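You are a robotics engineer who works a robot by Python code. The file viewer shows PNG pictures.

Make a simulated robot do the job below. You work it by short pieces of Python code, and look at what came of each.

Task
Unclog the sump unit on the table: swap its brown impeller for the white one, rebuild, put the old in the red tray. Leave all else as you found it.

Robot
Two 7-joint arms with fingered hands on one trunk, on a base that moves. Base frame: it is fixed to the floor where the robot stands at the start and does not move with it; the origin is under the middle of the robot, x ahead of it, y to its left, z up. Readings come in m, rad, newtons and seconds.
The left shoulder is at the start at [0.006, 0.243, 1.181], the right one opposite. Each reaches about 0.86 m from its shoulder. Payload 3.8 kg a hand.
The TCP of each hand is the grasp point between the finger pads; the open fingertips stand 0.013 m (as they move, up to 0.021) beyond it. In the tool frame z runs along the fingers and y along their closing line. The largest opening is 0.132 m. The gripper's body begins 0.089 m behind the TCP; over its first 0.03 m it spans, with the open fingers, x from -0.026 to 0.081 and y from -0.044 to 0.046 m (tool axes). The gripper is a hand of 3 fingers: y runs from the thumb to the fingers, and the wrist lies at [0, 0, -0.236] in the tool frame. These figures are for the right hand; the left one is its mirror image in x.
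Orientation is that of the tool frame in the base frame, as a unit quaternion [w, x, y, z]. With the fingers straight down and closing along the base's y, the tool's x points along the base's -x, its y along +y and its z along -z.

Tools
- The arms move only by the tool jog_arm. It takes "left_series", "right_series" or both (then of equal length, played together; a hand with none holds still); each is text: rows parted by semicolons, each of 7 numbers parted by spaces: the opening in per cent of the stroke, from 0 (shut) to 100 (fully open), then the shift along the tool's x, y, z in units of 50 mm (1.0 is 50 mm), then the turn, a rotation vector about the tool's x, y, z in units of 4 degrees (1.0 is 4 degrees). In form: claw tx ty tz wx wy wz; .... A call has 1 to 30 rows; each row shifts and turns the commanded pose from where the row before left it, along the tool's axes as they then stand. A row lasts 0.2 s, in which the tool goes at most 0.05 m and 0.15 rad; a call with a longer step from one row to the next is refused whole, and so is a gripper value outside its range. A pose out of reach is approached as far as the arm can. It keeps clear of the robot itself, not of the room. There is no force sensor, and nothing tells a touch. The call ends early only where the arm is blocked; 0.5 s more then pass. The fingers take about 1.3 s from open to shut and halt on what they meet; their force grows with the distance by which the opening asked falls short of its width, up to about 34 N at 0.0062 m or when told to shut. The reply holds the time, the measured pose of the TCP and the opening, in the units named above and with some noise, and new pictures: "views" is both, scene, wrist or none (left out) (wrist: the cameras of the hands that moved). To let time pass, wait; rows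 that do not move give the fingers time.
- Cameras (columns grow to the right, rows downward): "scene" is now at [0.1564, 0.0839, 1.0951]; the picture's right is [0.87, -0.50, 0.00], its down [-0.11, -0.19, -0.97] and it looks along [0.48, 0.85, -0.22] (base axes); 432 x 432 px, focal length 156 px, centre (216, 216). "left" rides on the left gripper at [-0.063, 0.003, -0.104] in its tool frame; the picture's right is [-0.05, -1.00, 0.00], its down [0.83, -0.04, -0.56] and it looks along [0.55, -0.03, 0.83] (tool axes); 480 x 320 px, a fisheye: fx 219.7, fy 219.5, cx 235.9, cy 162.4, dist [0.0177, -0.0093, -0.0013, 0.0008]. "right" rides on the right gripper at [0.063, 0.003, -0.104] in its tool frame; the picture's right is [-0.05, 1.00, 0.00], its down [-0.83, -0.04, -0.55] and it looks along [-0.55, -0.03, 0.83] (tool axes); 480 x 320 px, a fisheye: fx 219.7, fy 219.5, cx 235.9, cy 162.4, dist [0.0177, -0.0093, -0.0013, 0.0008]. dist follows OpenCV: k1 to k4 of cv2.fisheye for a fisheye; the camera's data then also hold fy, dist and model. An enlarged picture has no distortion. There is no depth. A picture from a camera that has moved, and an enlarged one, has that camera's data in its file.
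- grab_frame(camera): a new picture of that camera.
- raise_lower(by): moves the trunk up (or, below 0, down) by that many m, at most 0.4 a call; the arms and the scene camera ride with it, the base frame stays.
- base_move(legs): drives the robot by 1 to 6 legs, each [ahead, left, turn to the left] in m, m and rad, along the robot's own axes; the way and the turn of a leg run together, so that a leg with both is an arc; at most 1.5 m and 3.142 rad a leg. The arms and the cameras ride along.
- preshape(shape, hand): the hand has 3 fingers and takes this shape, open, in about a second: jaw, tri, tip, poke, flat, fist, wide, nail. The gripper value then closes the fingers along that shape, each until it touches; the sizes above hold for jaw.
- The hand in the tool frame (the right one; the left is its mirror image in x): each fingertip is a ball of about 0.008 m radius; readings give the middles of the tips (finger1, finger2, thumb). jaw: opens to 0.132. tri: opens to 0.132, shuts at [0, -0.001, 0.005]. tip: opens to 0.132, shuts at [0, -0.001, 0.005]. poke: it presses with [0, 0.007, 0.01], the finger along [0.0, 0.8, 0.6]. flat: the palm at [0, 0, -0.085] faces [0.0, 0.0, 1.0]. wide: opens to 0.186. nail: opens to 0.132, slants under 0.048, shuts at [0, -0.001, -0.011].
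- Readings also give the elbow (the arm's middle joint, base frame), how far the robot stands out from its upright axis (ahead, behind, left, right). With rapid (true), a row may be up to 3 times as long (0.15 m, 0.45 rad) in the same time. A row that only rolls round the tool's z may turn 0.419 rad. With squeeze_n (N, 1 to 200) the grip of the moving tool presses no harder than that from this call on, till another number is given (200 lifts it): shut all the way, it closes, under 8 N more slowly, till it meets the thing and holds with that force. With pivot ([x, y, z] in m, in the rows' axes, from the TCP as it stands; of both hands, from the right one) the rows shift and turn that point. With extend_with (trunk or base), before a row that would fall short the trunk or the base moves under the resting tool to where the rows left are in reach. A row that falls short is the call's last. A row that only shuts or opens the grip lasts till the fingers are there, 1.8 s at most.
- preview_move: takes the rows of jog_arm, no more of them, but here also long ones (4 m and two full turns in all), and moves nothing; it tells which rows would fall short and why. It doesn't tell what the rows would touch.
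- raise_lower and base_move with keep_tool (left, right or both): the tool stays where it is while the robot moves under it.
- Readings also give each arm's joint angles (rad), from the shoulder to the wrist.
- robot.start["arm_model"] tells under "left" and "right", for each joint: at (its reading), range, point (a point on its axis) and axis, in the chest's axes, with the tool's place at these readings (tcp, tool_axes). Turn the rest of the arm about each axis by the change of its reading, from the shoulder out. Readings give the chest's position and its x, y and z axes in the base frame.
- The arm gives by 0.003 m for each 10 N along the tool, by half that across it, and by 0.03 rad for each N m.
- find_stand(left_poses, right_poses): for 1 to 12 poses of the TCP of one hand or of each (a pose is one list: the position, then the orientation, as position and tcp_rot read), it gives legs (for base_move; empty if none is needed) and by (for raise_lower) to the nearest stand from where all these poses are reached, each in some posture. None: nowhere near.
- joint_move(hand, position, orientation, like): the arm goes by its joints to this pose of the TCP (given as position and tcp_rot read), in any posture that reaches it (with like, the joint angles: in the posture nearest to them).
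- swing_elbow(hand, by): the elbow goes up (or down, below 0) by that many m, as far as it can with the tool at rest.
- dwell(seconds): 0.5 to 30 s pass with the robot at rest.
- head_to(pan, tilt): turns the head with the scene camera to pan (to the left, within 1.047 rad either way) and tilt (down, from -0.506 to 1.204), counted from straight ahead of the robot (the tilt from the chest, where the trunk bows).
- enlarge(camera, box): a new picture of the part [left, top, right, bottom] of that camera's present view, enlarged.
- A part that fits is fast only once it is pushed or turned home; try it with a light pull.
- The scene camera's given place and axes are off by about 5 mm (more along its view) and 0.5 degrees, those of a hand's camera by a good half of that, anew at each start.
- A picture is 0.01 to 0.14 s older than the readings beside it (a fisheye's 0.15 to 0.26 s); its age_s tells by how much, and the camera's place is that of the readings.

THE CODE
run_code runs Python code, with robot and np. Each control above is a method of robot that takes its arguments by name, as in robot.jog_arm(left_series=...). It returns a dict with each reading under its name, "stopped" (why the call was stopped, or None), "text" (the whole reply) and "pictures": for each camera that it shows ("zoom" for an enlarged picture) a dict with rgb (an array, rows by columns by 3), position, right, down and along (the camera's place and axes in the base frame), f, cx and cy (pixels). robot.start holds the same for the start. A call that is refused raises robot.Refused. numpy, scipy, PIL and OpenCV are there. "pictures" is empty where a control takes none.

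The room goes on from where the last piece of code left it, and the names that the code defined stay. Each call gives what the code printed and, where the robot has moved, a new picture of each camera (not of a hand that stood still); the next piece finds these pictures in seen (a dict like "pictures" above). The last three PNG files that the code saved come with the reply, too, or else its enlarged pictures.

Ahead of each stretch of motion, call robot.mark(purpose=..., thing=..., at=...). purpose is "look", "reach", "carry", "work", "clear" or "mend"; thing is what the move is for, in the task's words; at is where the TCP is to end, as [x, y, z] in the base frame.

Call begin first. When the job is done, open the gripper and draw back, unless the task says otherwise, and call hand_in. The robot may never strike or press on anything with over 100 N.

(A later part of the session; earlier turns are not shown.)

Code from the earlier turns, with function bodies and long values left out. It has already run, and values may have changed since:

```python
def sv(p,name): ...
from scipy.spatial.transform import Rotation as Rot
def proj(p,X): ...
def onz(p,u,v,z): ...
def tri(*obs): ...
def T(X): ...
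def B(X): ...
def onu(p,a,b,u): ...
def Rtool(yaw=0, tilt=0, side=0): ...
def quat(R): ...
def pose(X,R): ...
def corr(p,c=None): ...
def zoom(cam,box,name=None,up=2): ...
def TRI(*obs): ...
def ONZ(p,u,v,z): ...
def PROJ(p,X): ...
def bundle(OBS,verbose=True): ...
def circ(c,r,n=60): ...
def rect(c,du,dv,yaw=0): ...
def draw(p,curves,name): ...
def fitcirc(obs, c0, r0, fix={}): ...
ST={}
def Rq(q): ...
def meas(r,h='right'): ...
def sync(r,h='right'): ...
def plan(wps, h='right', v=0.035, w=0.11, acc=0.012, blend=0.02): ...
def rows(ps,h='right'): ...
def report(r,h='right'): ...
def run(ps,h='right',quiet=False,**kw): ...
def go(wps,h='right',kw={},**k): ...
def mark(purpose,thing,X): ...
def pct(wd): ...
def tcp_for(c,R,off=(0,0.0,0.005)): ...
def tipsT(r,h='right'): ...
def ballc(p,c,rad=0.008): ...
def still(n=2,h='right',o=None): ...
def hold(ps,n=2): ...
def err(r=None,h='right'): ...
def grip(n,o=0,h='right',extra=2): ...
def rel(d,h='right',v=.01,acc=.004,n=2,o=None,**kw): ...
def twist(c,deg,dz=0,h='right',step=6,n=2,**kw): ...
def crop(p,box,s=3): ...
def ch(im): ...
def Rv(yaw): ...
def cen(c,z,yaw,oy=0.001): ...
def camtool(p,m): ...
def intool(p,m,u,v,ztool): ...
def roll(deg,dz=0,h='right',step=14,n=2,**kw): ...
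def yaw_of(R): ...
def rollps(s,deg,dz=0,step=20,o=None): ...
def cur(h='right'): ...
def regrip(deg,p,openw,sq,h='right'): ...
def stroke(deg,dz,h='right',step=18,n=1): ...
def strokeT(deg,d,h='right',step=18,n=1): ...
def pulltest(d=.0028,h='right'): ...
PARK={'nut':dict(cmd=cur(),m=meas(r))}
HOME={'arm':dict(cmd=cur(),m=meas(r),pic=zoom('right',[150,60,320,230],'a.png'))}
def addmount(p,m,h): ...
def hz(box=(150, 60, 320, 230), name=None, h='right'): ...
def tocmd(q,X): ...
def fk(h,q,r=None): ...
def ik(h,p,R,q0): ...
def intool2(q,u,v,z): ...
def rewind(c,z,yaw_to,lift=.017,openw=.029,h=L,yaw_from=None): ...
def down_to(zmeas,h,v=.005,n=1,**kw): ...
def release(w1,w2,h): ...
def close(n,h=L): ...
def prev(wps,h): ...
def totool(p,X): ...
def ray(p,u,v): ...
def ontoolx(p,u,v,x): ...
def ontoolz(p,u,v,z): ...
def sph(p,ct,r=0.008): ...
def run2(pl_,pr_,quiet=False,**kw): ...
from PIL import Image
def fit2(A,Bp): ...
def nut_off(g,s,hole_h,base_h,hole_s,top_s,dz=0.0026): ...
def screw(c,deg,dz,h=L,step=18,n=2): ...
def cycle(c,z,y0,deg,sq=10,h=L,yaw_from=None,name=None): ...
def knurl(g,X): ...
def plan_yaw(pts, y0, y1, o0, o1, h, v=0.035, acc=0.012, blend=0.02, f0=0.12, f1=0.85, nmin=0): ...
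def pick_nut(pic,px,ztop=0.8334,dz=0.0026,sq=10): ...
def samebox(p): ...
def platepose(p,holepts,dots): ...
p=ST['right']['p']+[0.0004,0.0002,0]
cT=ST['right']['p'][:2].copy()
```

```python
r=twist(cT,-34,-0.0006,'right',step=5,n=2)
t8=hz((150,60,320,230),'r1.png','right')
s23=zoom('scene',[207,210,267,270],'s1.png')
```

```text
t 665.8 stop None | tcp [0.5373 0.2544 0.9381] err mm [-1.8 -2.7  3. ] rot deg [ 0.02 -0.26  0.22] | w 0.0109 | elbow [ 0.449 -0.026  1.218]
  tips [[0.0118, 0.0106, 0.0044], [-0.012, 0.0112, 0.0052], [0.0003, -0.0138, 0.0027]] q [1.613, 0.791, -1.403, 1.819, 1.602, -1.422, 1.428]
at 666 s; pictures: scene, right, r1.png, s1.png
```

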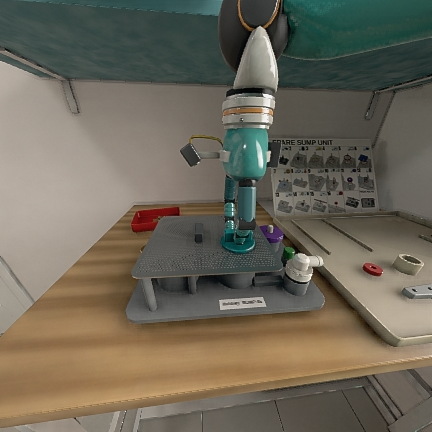

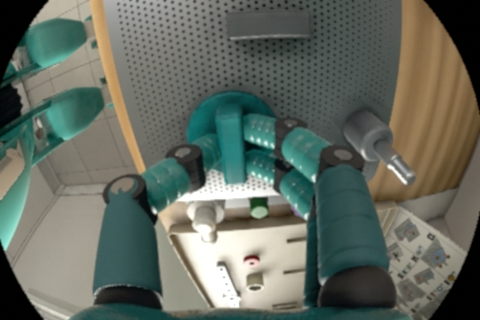

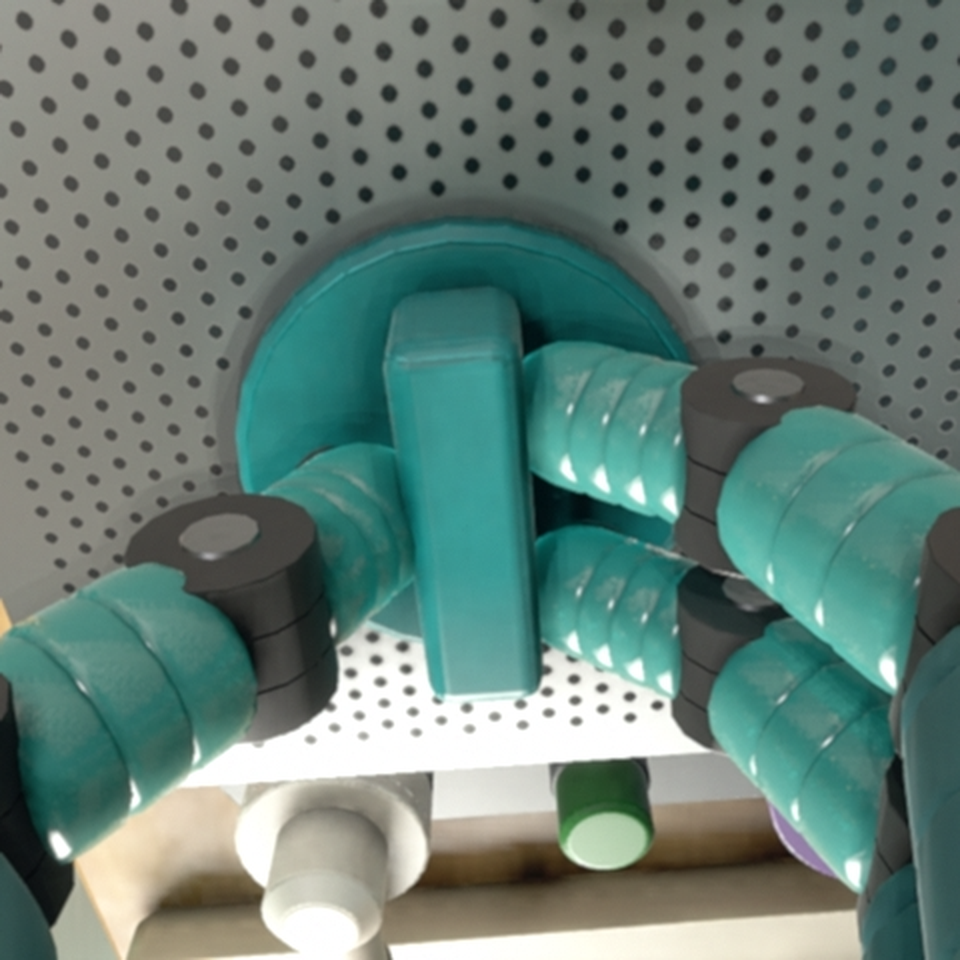

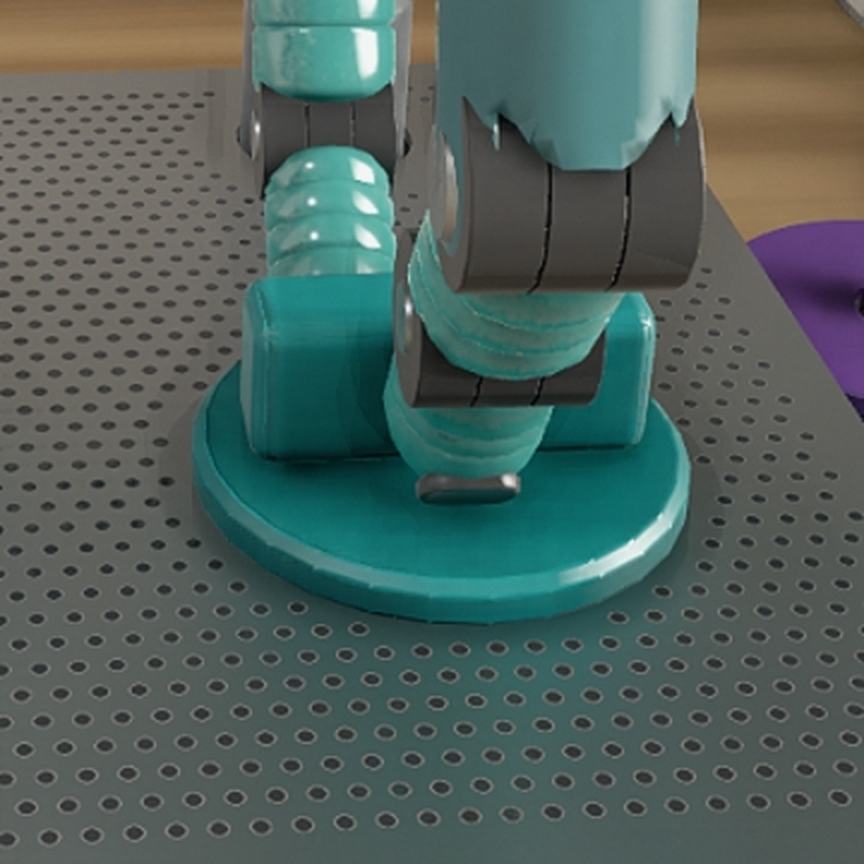

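```python
r=twist(cT,-12,-0.0002,'right',step=3,n=2)
t9=hz((150,60,320,230),'r1.png','right')
s24=zoom('scene',[207,210,267,270],'s1.png')
```

```text
t 667.5 stop None | tcp [0.5375 0.2544 0.9379] err mm [-1.6 -2.7  3. ] rot deg [-0.11 -0.3   0.21] | w 0.0109 | elbow [ 0.446 -0.027  1.223]
  tips [[0.0116, 0.0106, 0.0047], [-0.012, 0.0112, 0.0052], [0.0003, -0.0138, 0.0027]] q [1.625, 0.789, -1.421, 1.817, 1.606, -1.412, 1.641]
at 668 s; pictures: scene, right, r1.png, s1.png
```

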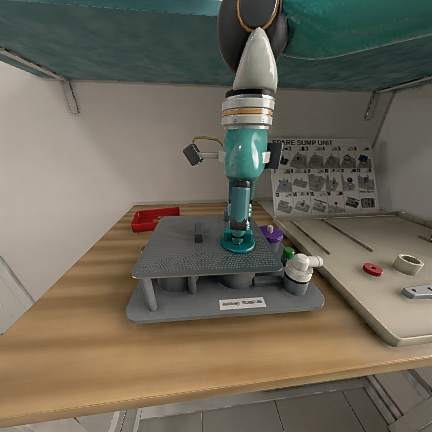

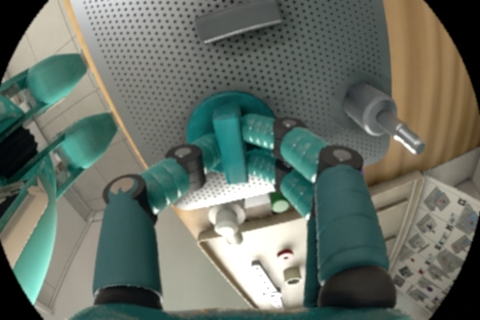

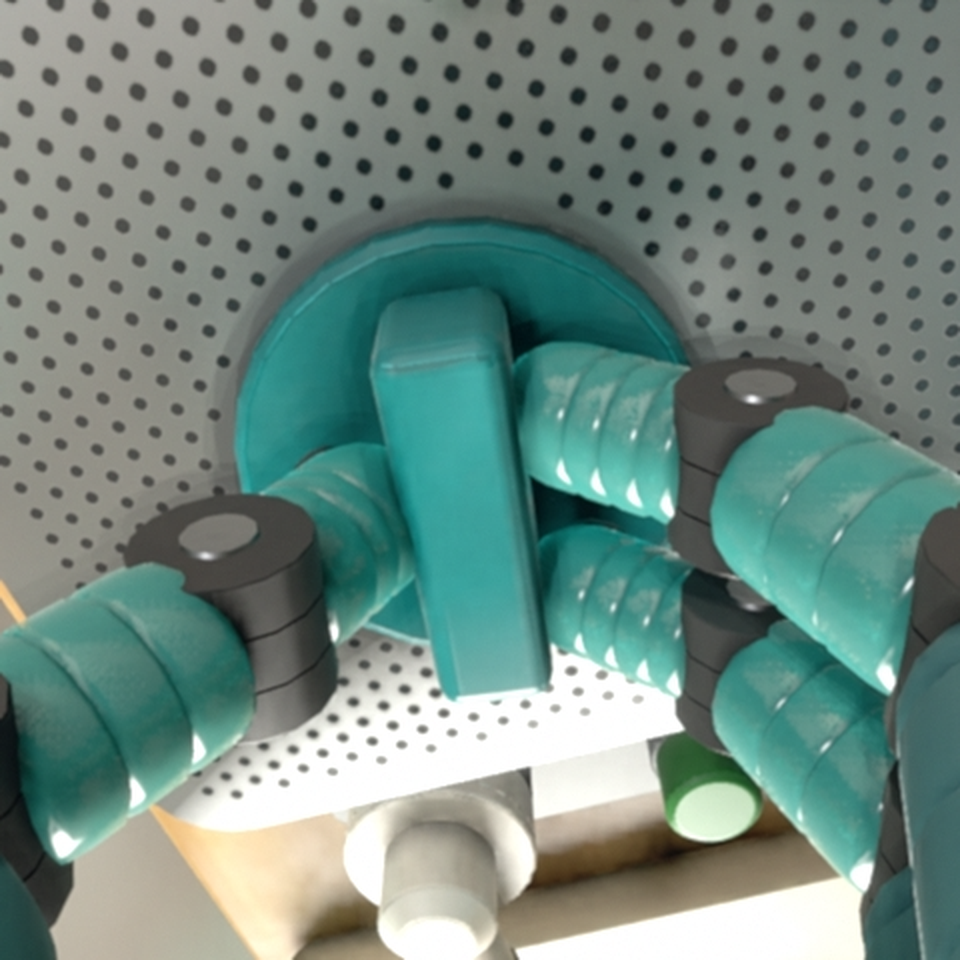

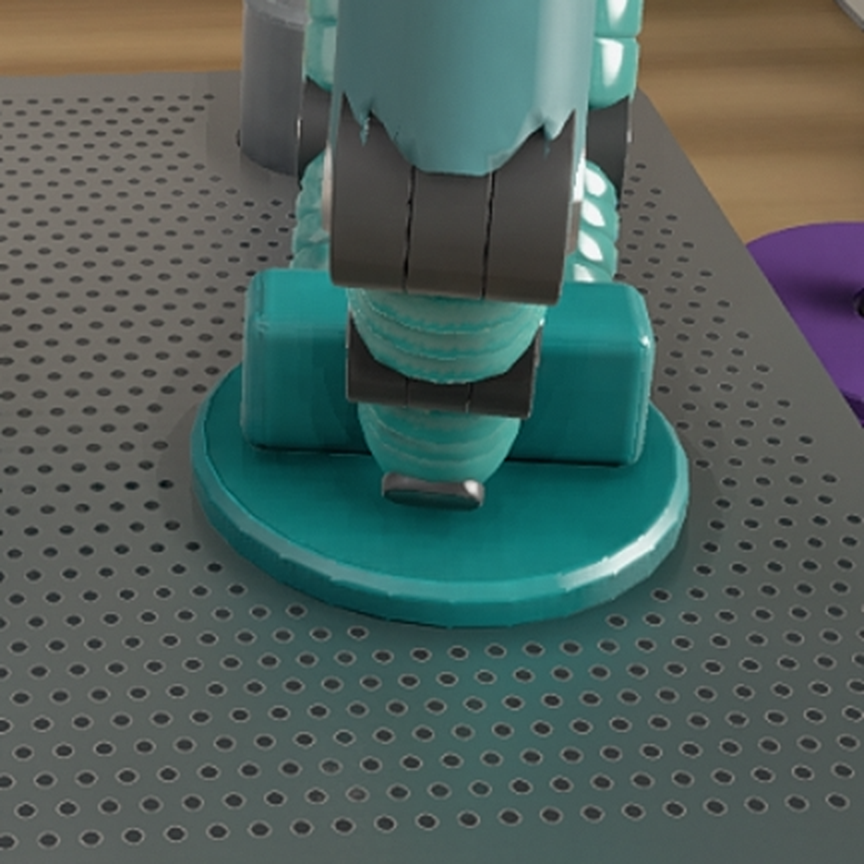

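```python
r=twist(cT,-10,0,'right',step=3,n=2)
t10=hz((150,60,320,230),'r1.png','right')
s25=zoom('scene',[207,210,267,270],'s1.png')
```

```text
t 669.2 stop None | tcp [0.5372 0.2545 0.9379] err mm [-1.9 -2.6  3. ] rot deg [-0.21 -0.44  0.81] | w 0.0109 | elbow [ 0.448 -0.027  1.22 ]
  tips [[0.0116, 0.0106, 0.0047], [-0.0122, 0.0142, 0.0042], [0.0003, -0.0138, 0.0027]] q [1.623, 0.789, -1.419, 1.819, 1.604, -1.414, 1.806]
at 669 s; pictures: scene, right, r1.png, s1.png
```

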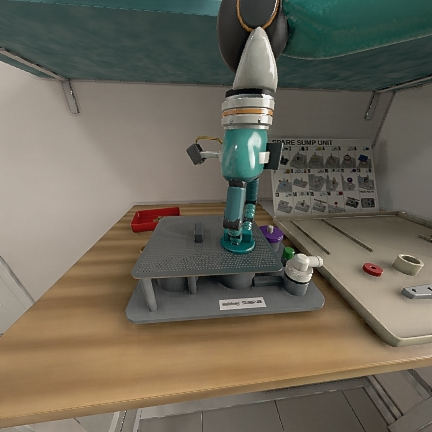

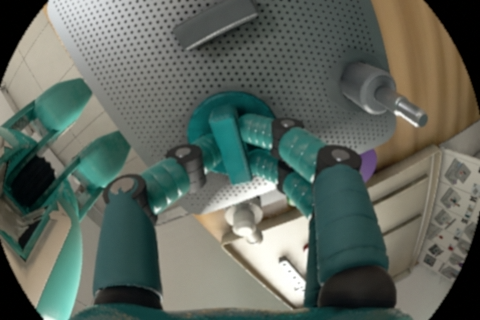

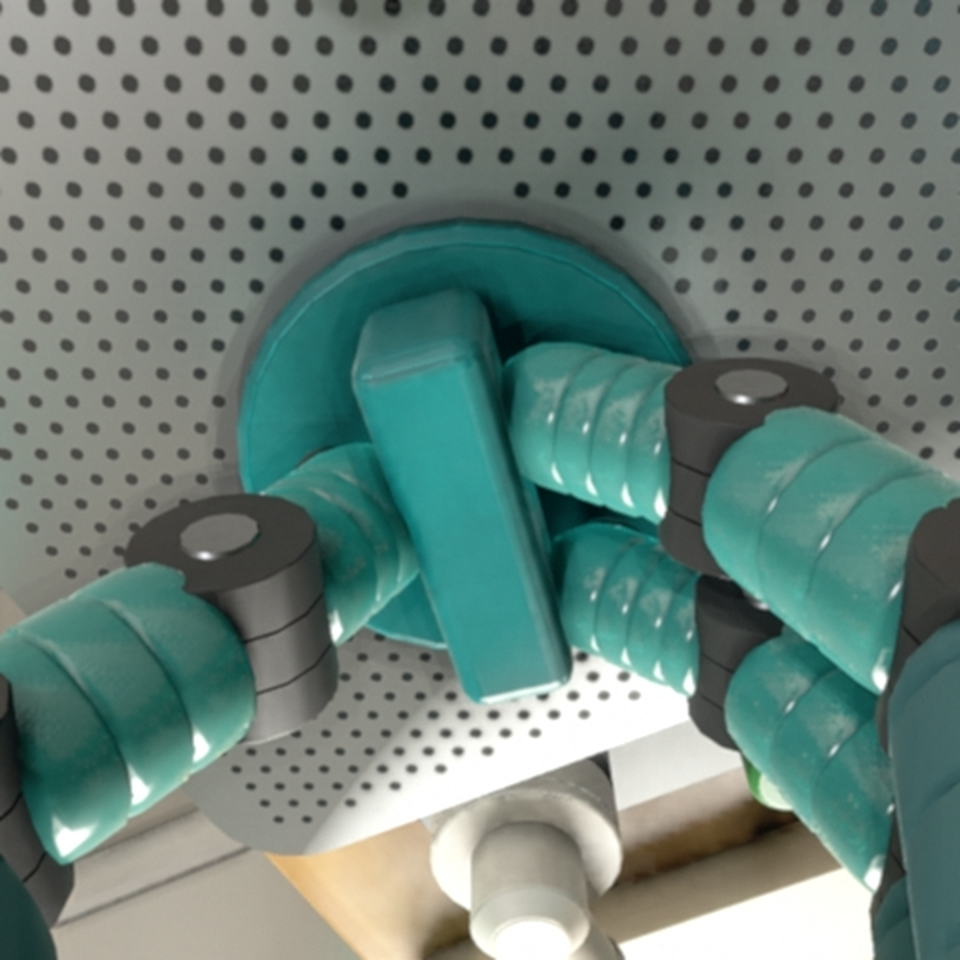

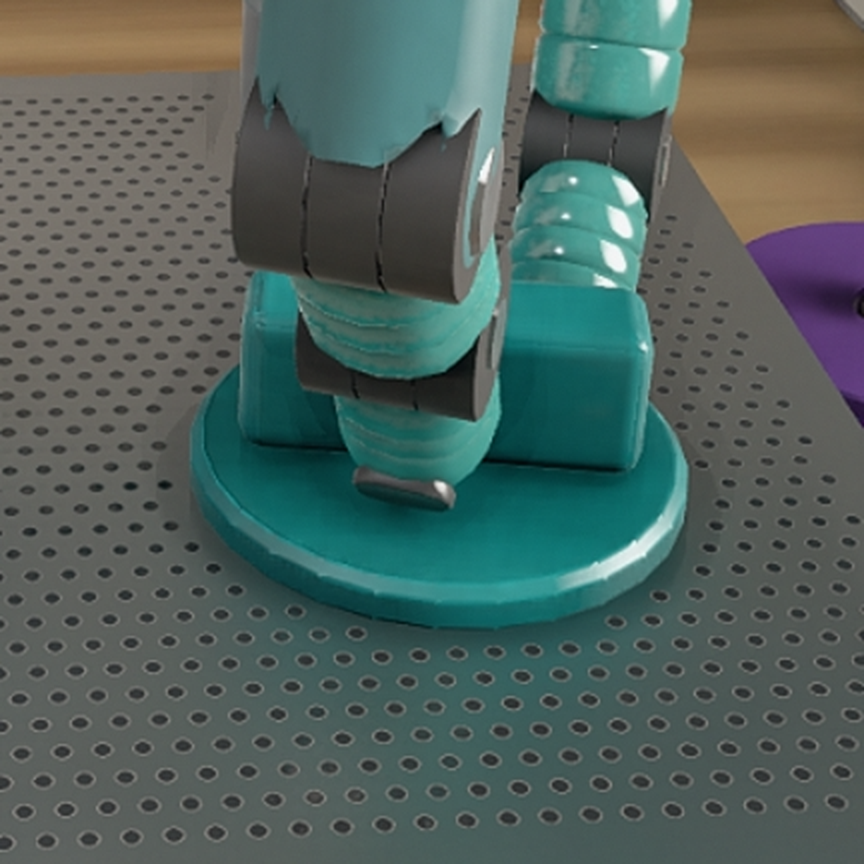

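```python
s=cur('right')
ps=[(s[0]+[0,0,z],Rot.from_euler('z',a,degrees=True).as_matrix()@s[1],0) for z,a in [(.001,3),(.0025,6),(.004,7),(.005,7),(.005,7),(.005,7)]]
r=run(ps,'right')
s26=zoom('scene',[207,210,267,270],'s1.png')
print(PARK['spacer']['cmd'][0],PARK['spacer']['m'][0],HOME['spacer']['cmd'][0],HOME['spacer']['m'][0],PARK['spacer']['pic']['f'])
Image.fromarray(np.hstack([HOME['spacer']['pic']['rgb'],PARK['spacer']['pic']['rgb']])).save('cmp.png')
```

```text
t 670.5 stop None | tcp [0.5385 0.2549 0.9392] err mm [-0.6 -2.2 -0.7] rot deg [-0.21 -0.09  0.29] | w 0.0102 | elbow [ 0.45  -0.025  1.222]
  tips [[0.0116, 0.0106, 0.0047], [-0.0121, 0.0135, 0.0052], [-0.0002, -0.0138, 0.0037]] q [1.623, 0.787, -1.414, 1.817, 1.607, -1.421, 1.693]
[ 0.535  -0.118   0.8478] [ 0.5339 -0.1204  0.8493] [0.6235 0.2543 0.9425] [0.6245 0.2513 0.9434] 1092.2
at 671 s; pictures: scene, right, s1.png, cmp.png
```

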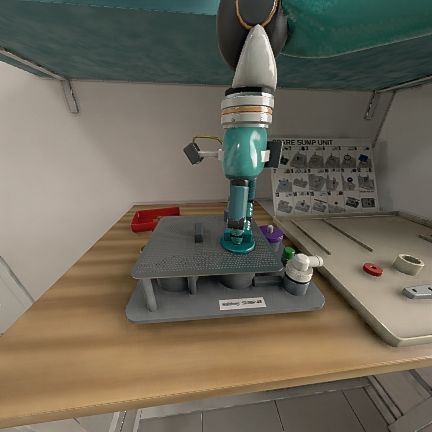

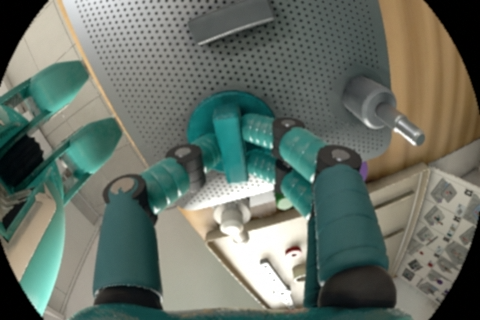

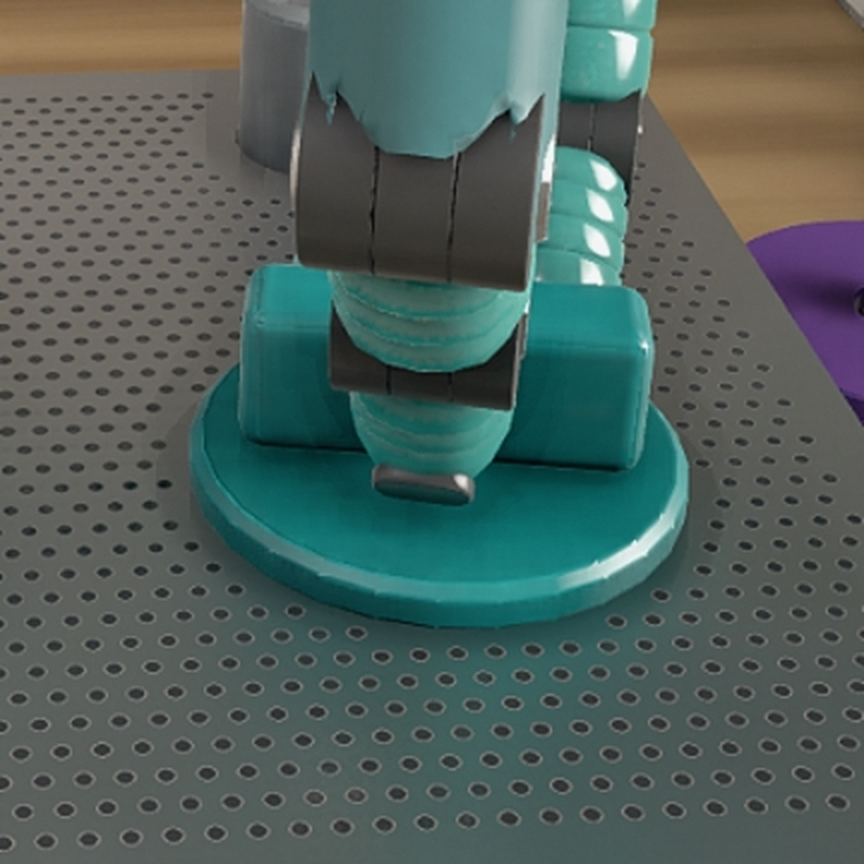

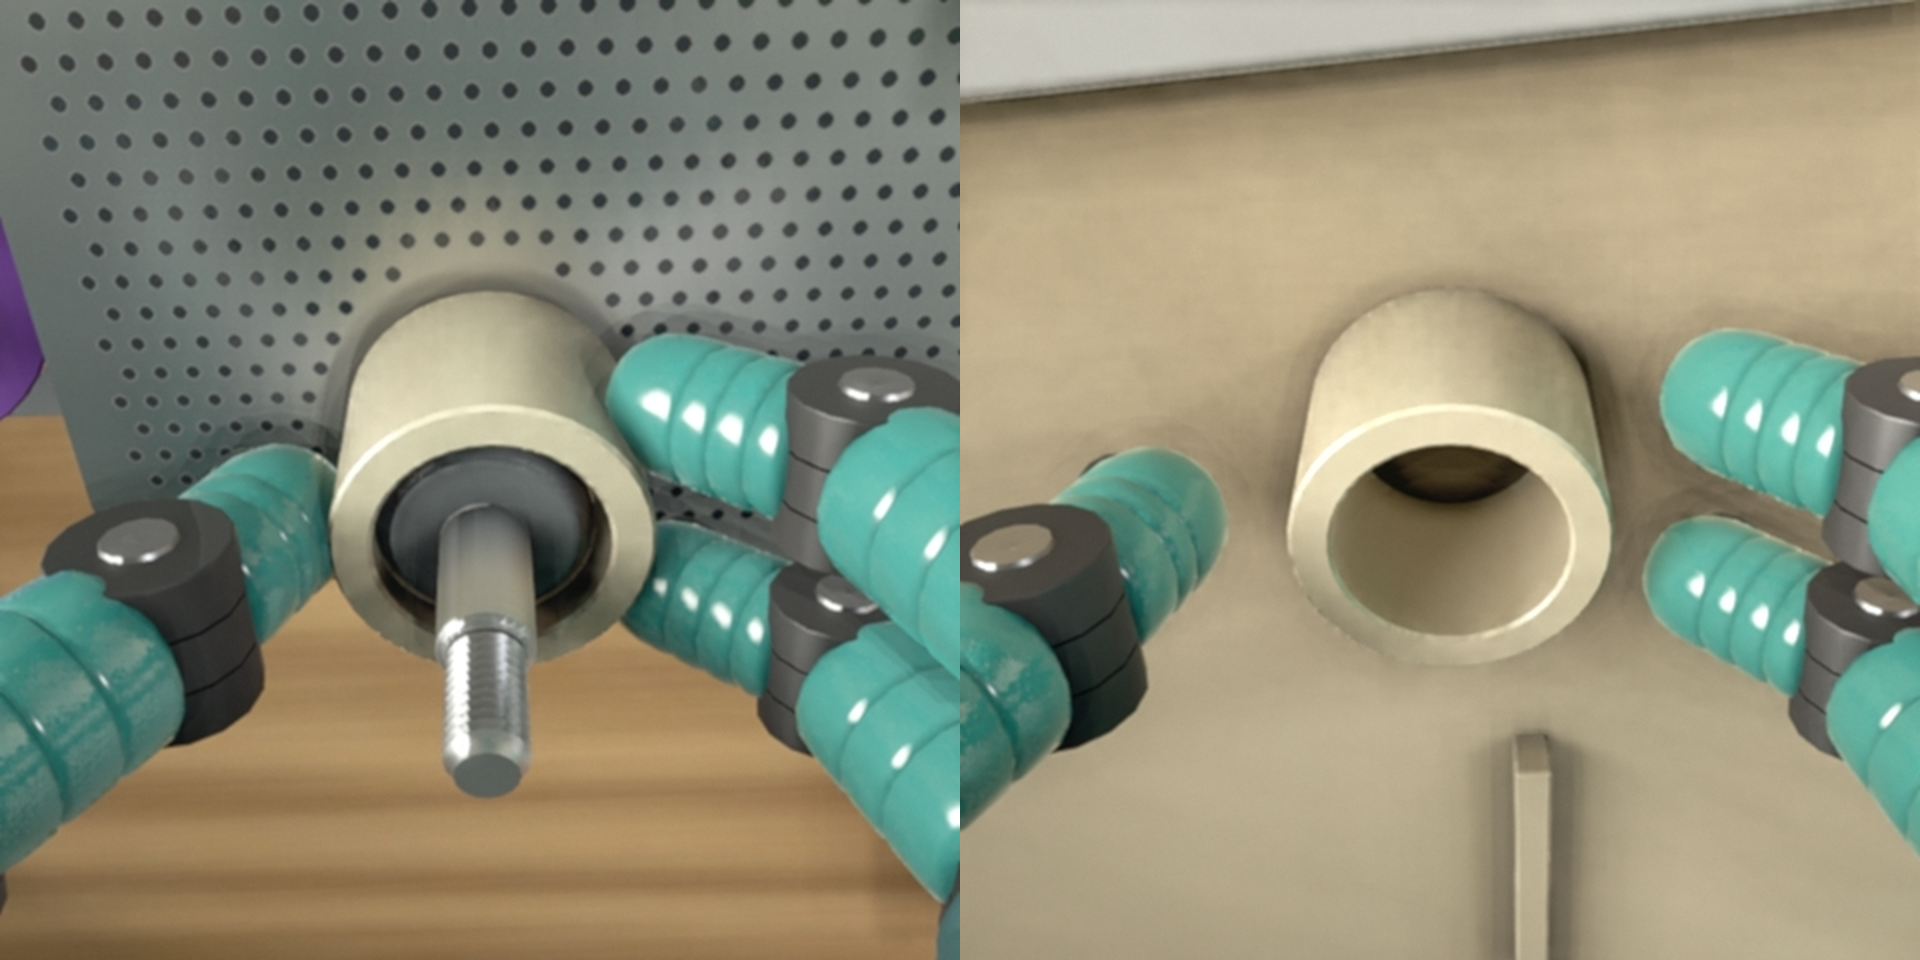

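```python
pS=PARK['spacer']['cmd'][0]; R6=Rtool(0,6)
mark('reach','cream spacer',[pS[0],pS[1],0.849])
s=cur('right'); run([(s[0]-[0,0,.001],s[1],pct(.018)),(s[0]-[0,0,.001],s[1],pct(.024))],'right',quiet=True)
wps=[((0.538,0.255,0.968),None,pct(.026)),((0.535,0.12,0.965),Rtool(-65,1),pct(.034)),((0.533,-0.07,0.94),Rtool(-12,5),pct(.046)),((pS[0]-.002,pS[1],0.905),R6,pct(.048)),((pS[0]-.002,pS[1],0.877),R6,None)]
r=run(hold(plan(wps,'right',v=.042,w=.145,acc=.012,blend=.03),3),'right')
u1=hz((150,60,320,230),'r1.png','right')
```

```text
t 675.9 stop None | tcp [ 0.5305 -0.1191  0.8797] err mm [-2.5 -1.1  2.7] rot deg [-0.21  0.07 -0.16] | w 0.0475 | elbow [ 0.251 -0.22   1.239]
  tips [[0.0125, 0.0311, 0.0055], [-0.0114, 0.031, 0.0047], [-0.0004, -0.033, 0.0043]] q [1.216, 1.616, -1.454, 1.833, 1.587, -1.042, -1.065]
at 676 s; pictures: scene, right, r1.png
```

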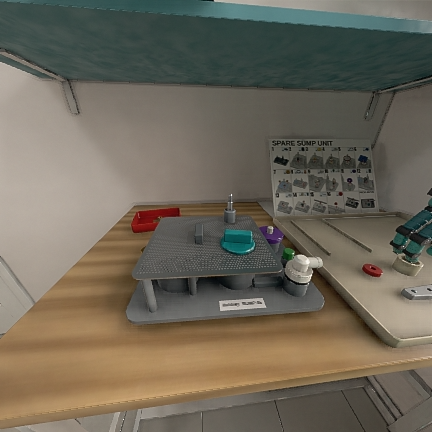

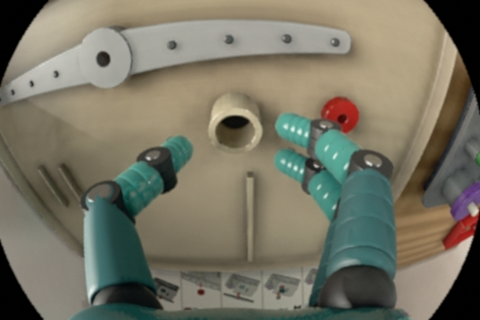

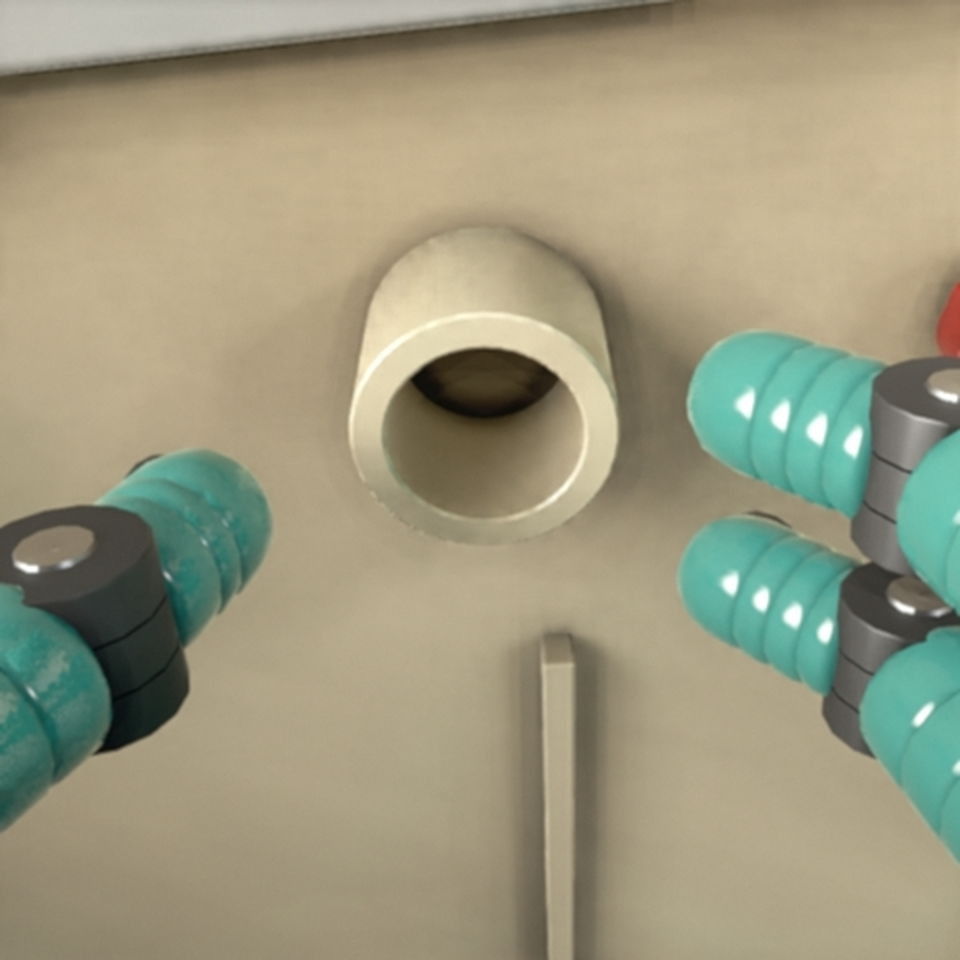

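```python
pp=PARK['spacer']['pic']
c0=fitcirc([(pp,[(328,535),(490,404),(652,525),(490,665),(375,440),(605,440)])],[.535,-.118,.851],.017,{2:.851})
c1_=fitcirc([(u1,[(348,430),(484,312),(620,425),(484,545),(385,348),(582,348)])],[.535,-.118,.851],.017,{2:.851})
print(c0,c1_, 'rel at park',c0[0][:3]-PARK['spacer']['m'][0])
tm=c1_[0][:3]-(c0[0][:3]-PARK['spacer']['m'][0]); pc_=tocmd(u1,tm); print(tm,pc_)
```

```text
(array([ 0.536 , -0.1188,  0.851 ,  0.0182]), 0.9) (array([ 0.5368, -0.1186,  0.851 ,  0.0183]), 0.3) rel at park [0.0021 0.0015 0.0017]
[ 0.5346 -0.1202  0.8493] [ 0.5371 -0.1191  0.8466]
at 676 s; pictures: none, as the robot has not moved
```

```python
r=run(hold(plan([((0.5365,-0.1187,0.8468),None,pct(.045))],'right',v=.012,acc=.005),1),'right')
r=run([(ST['right']['p'],ST['right']['R'],0)]*4,'right',squeeze_n=12)
u2=hz((150,60,320,230),'r0.png','right')
mark('carry','cream spacer',[0.6245,0.2513,0.9434])
s=cur('right')
wps=[(s[0]+[0,0,.06],None,None),((0.555,0.03,0.98),None,None),((0.60,0.17,1.008),None,None),((0.6237,0.2537,1.008),None,None)]
r=run(hold(plan(wps,'right',v=.04,acc=.01,blend=.03),3),'right')
u3=hz((150,60,320,230),'r1.png','right')
s27=zoom('scene',[200,160,260,220],'s1.png')
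```

```text
t 677.3 stop None | tcp [ 0.5344 -0.1199  0.8496] err mm [-2.1 -1.2  2.8] rot deg [-0.21  0.07 -0.16] | w 0.0454 | elbow [ 0.264 -0.216  1.223]
  tips [[0.0125, 0.0311, 0.0055], [-0.0114, 0.031, 0.0047], [-0.0007, -0.0322, 0.0037]] q [1.169, 1.564, -1.47, 1.787, 1.552, -0.99, -1.059]
t 679.1 stop None | tcp [ 0.5342 -0.1201  0.8497] err mm [-2.3 -1.4  2.9] rot deg [-0.24 -0.04 -0.16] | w 0.0303 | elbow [ 0.264 -0.216  1.223]
  tips [[0.0119, 0.0219, 0.0057], [-0.0119, 0.022, 0.0045], [-0.0003, -0.0228, 0.0036]] q [1.169, 1.566, -1.468, 1.787, 1.552, -0.99, -1.058]
t 683.0 stop None | tcp [0.6222 0.2515 1.0094] err mm [-1.5 -2.2  1.4] rot deg [-0.24 -0.04 -0.16] | w 0.0303 | elbow [ 0.45  -0.01   1.246]
  tips [[0.0119, 0.0219, 0.0057], [-0.0119, 0.022, 0.0045], [-0.0003, -0.0228, 0.0036]] q [1.716, 0.756, -1.342, 1.553, 1.621, -1.503, -0.408]
at 683 s; pictures: scene, right, r0.png, r1.png, s1.png
```

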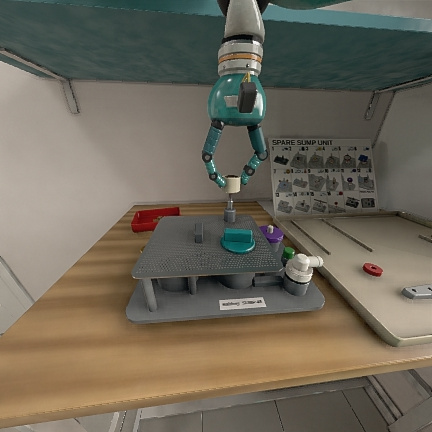

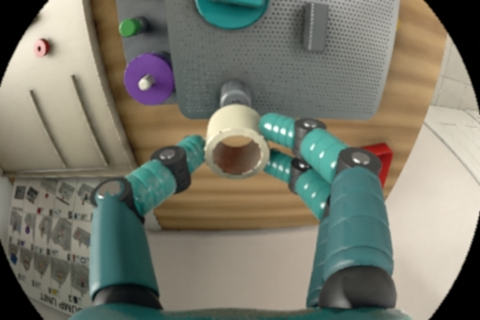

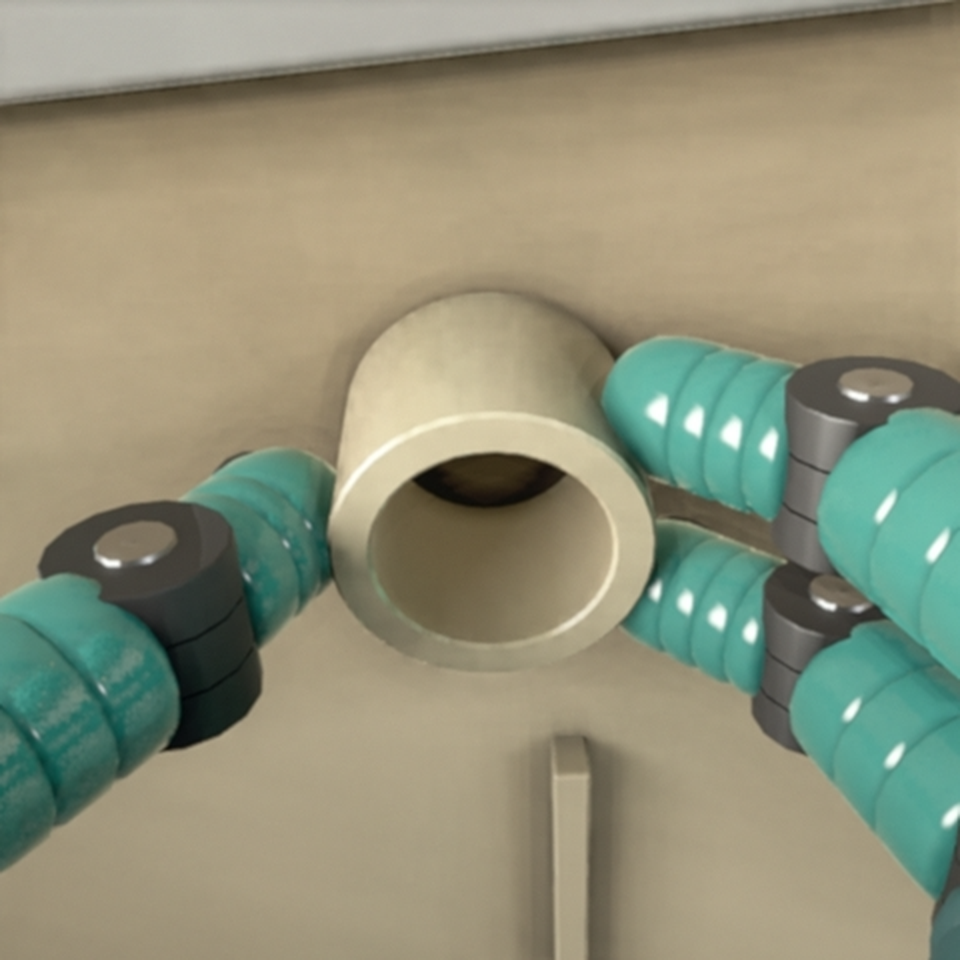

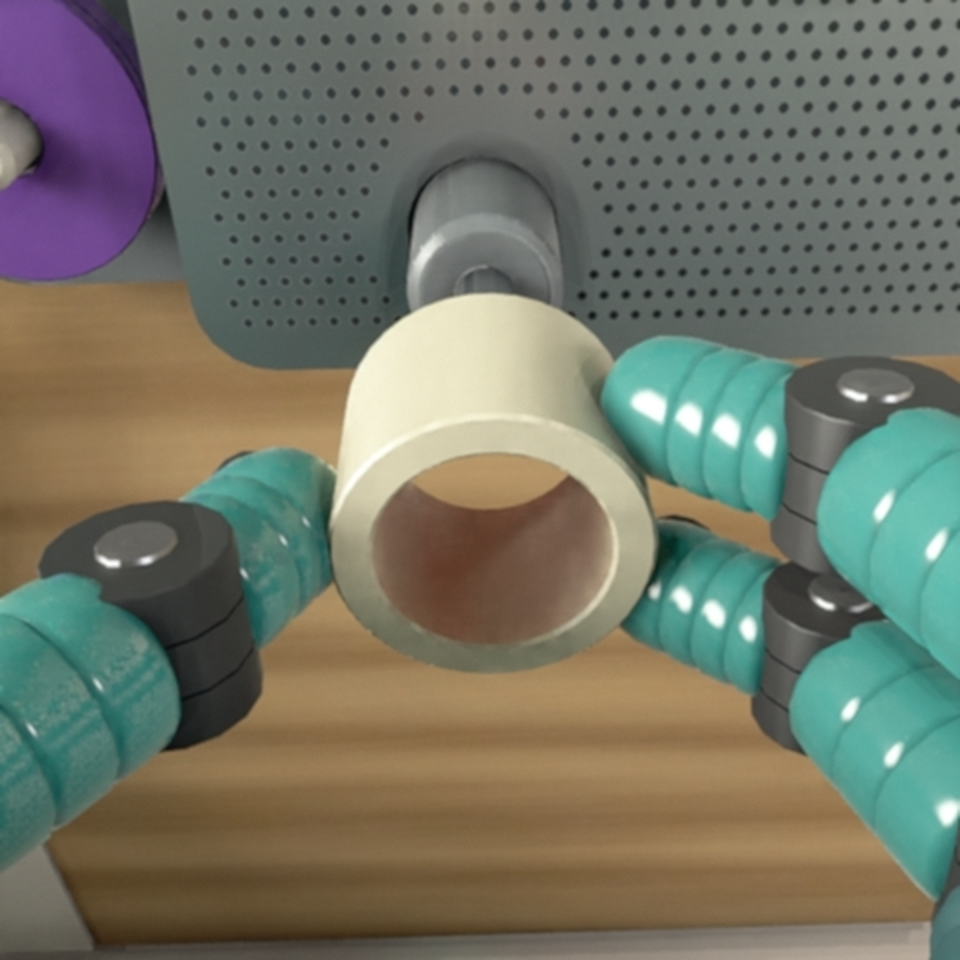

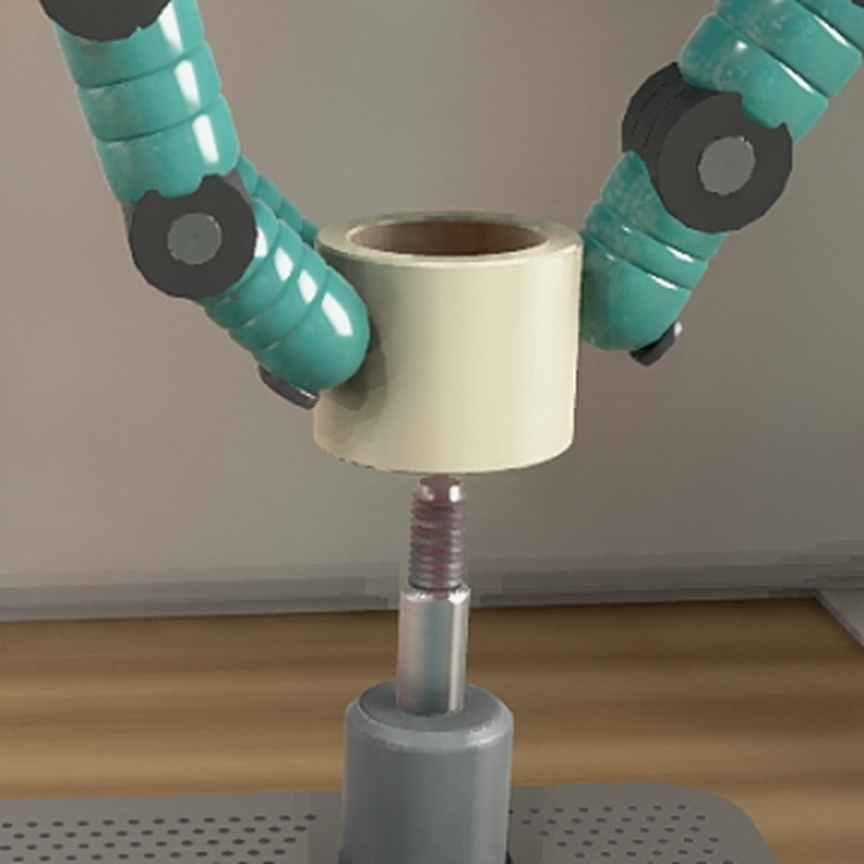

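```python
r=rel([0.001,0.0002,-0.038],'right',v=.01,acc=.004,n=3)
u4=hz((150,60,320,230),'r1.png','right')
s28=zoom('scene',[205,180,255,230],'s1.png')
```

```text
t 684.9 stop None | tcp [0.6225 0.2522 0.9703] err mm [-2.2 -1.7  0.3] rot deg [-0.24 -0.04 -0.16] | w 0.0302 | elbow [ 0.453 -0.005  1.227]
  tips [[0.0119, 0.0208, 0.0054], [-0.0115, 0.0208, 0.0051], [-0.0005, -0.0226, 0.0042]] q [1.656, 0.737, -1.365, 1.557, 1.564, -1.452, -0.4]
at 685 s; pictures: scene, right, r1.png, s1.png
```

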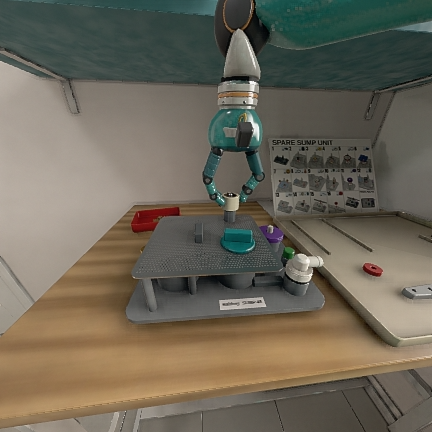

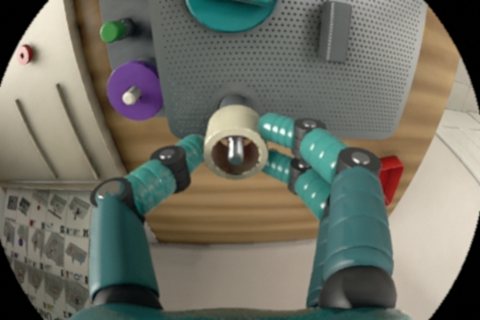

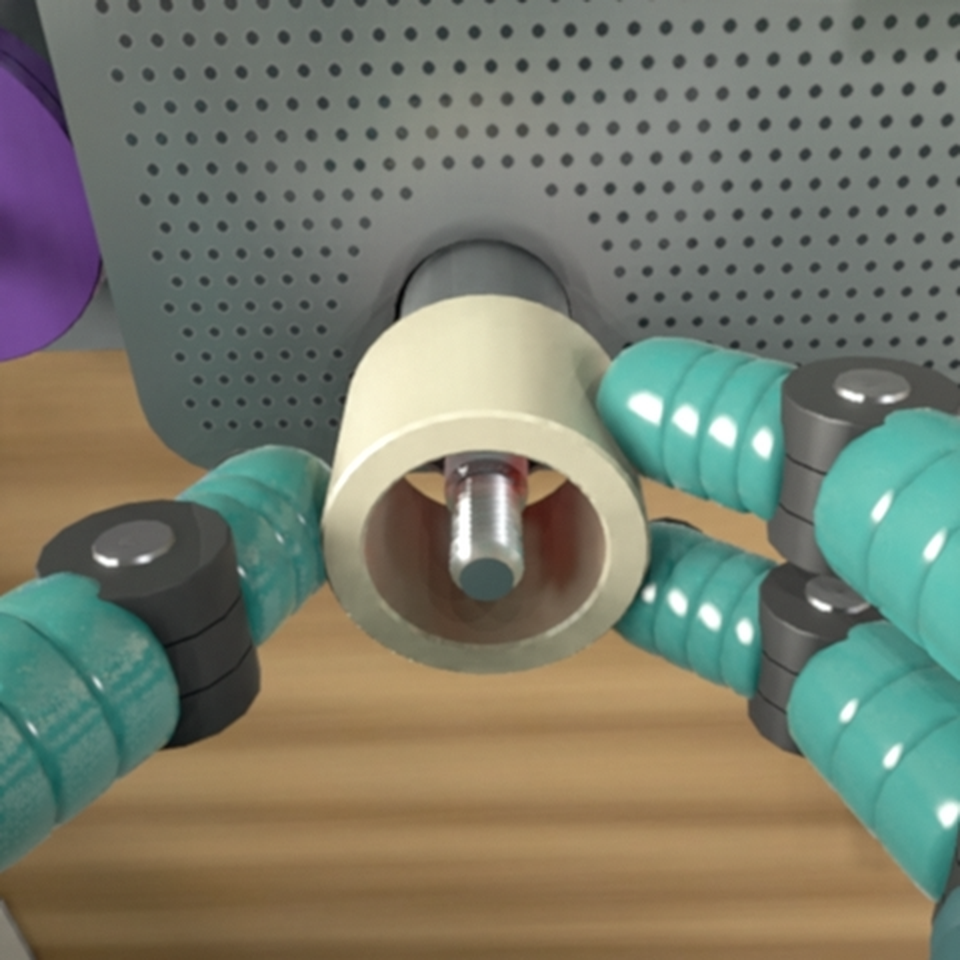

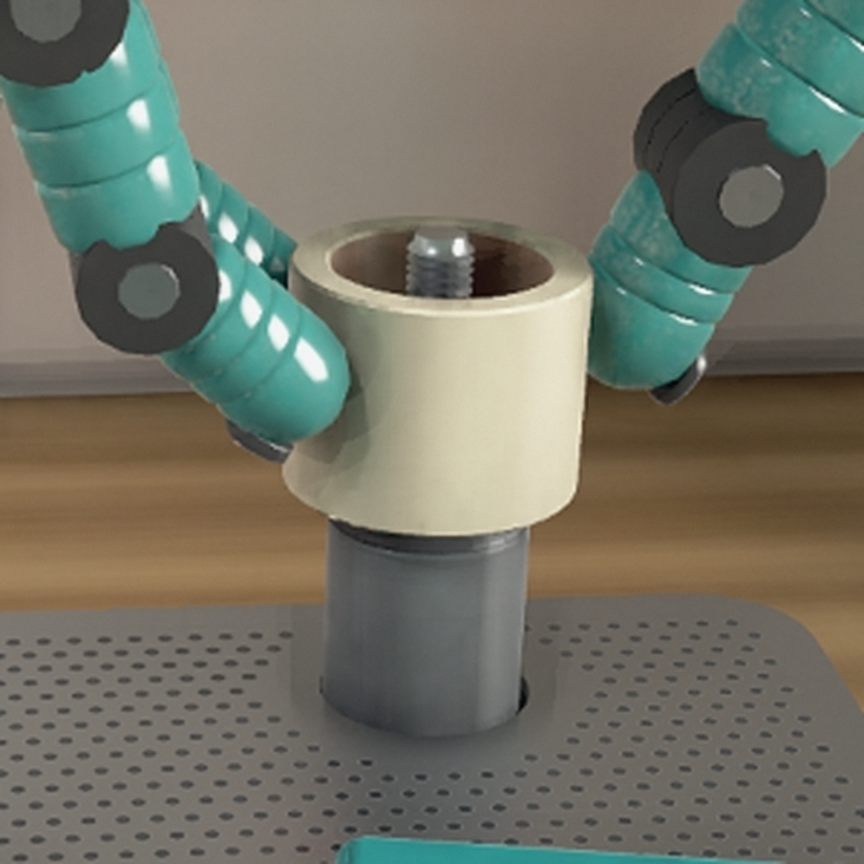

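```python
tip=TRI((u4,486,578),(s28,440,233)); print(tip)
sc=fitcirc([(u4,[(322,540),(486,410),(649,535),(487,673),(370,447),(600,445)]),(s28,[(289,268),(594,272),(440,216),(440,315)])],[.6245,.2524,.972],.018); print(sc)
d=tip[0][:2]-sc[0][:2]; print(d*1000)
p=ST['right']['p']+[np.clip(d[0],-.001,.001),0,-0.007]
r=run(hold(plan([(p,None,None)],'right',v=.003,acc=.002),1),'right')
if err()[2]<0.003:
    p=p.copy(); p[2]=0.9418
    r=run(hold(plan([(p,None,None)],'right',v=.006,acc=.003),2),'right')
u5=hz((150,60,320,230),'r1.png','right')
s29=zoom('scene',[205,185,255,235],'s1.png')
```

```text
(array([0.6234, 0.253 , 0.9784]), [0.0001, 0.0001])
(array([0.623 , 0.2529, 0.9748, 0.0179]), 2.0)
[0.3913 0.0145]
t 686.4 stop None | tcp [0.6232 0.252  0.9647] err mm [-1.9 -1.9  1.7] rot deg [-0.24 -0.04 -0.16] | w 0.0243 | elbow [ 0.454 -0.006  1.224]
  tips [[0.0119, 0.0187, 0.0052], [-0.0124, 0.019, 0.0055], [0.0001, -0.0201, 0.0032]] q [1.646, 0.731, -1.37, 1.553, 1.555, -1.443, -0.398]
t 687.8 stop None | tcp [0.6237 0.2522 0.9436] err mm [-1.4 -1.7  1.8] rot deg [-0.13 -0.07 -0.13] | w 0.0232 | elbow [ 0.452 -0.005  1.21 ]
  tips [[0.0119, 0.0187, 0.0052], [-0.0126, 0.0186, 0.0047], [0.0005, -0.0198, 0.0025]] q [1.613, 0.719, -1.384, 1.552, 1.522, -1.415, -0.394]
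at 688 s; pictures: scene, right, r1.png, s1.png
```

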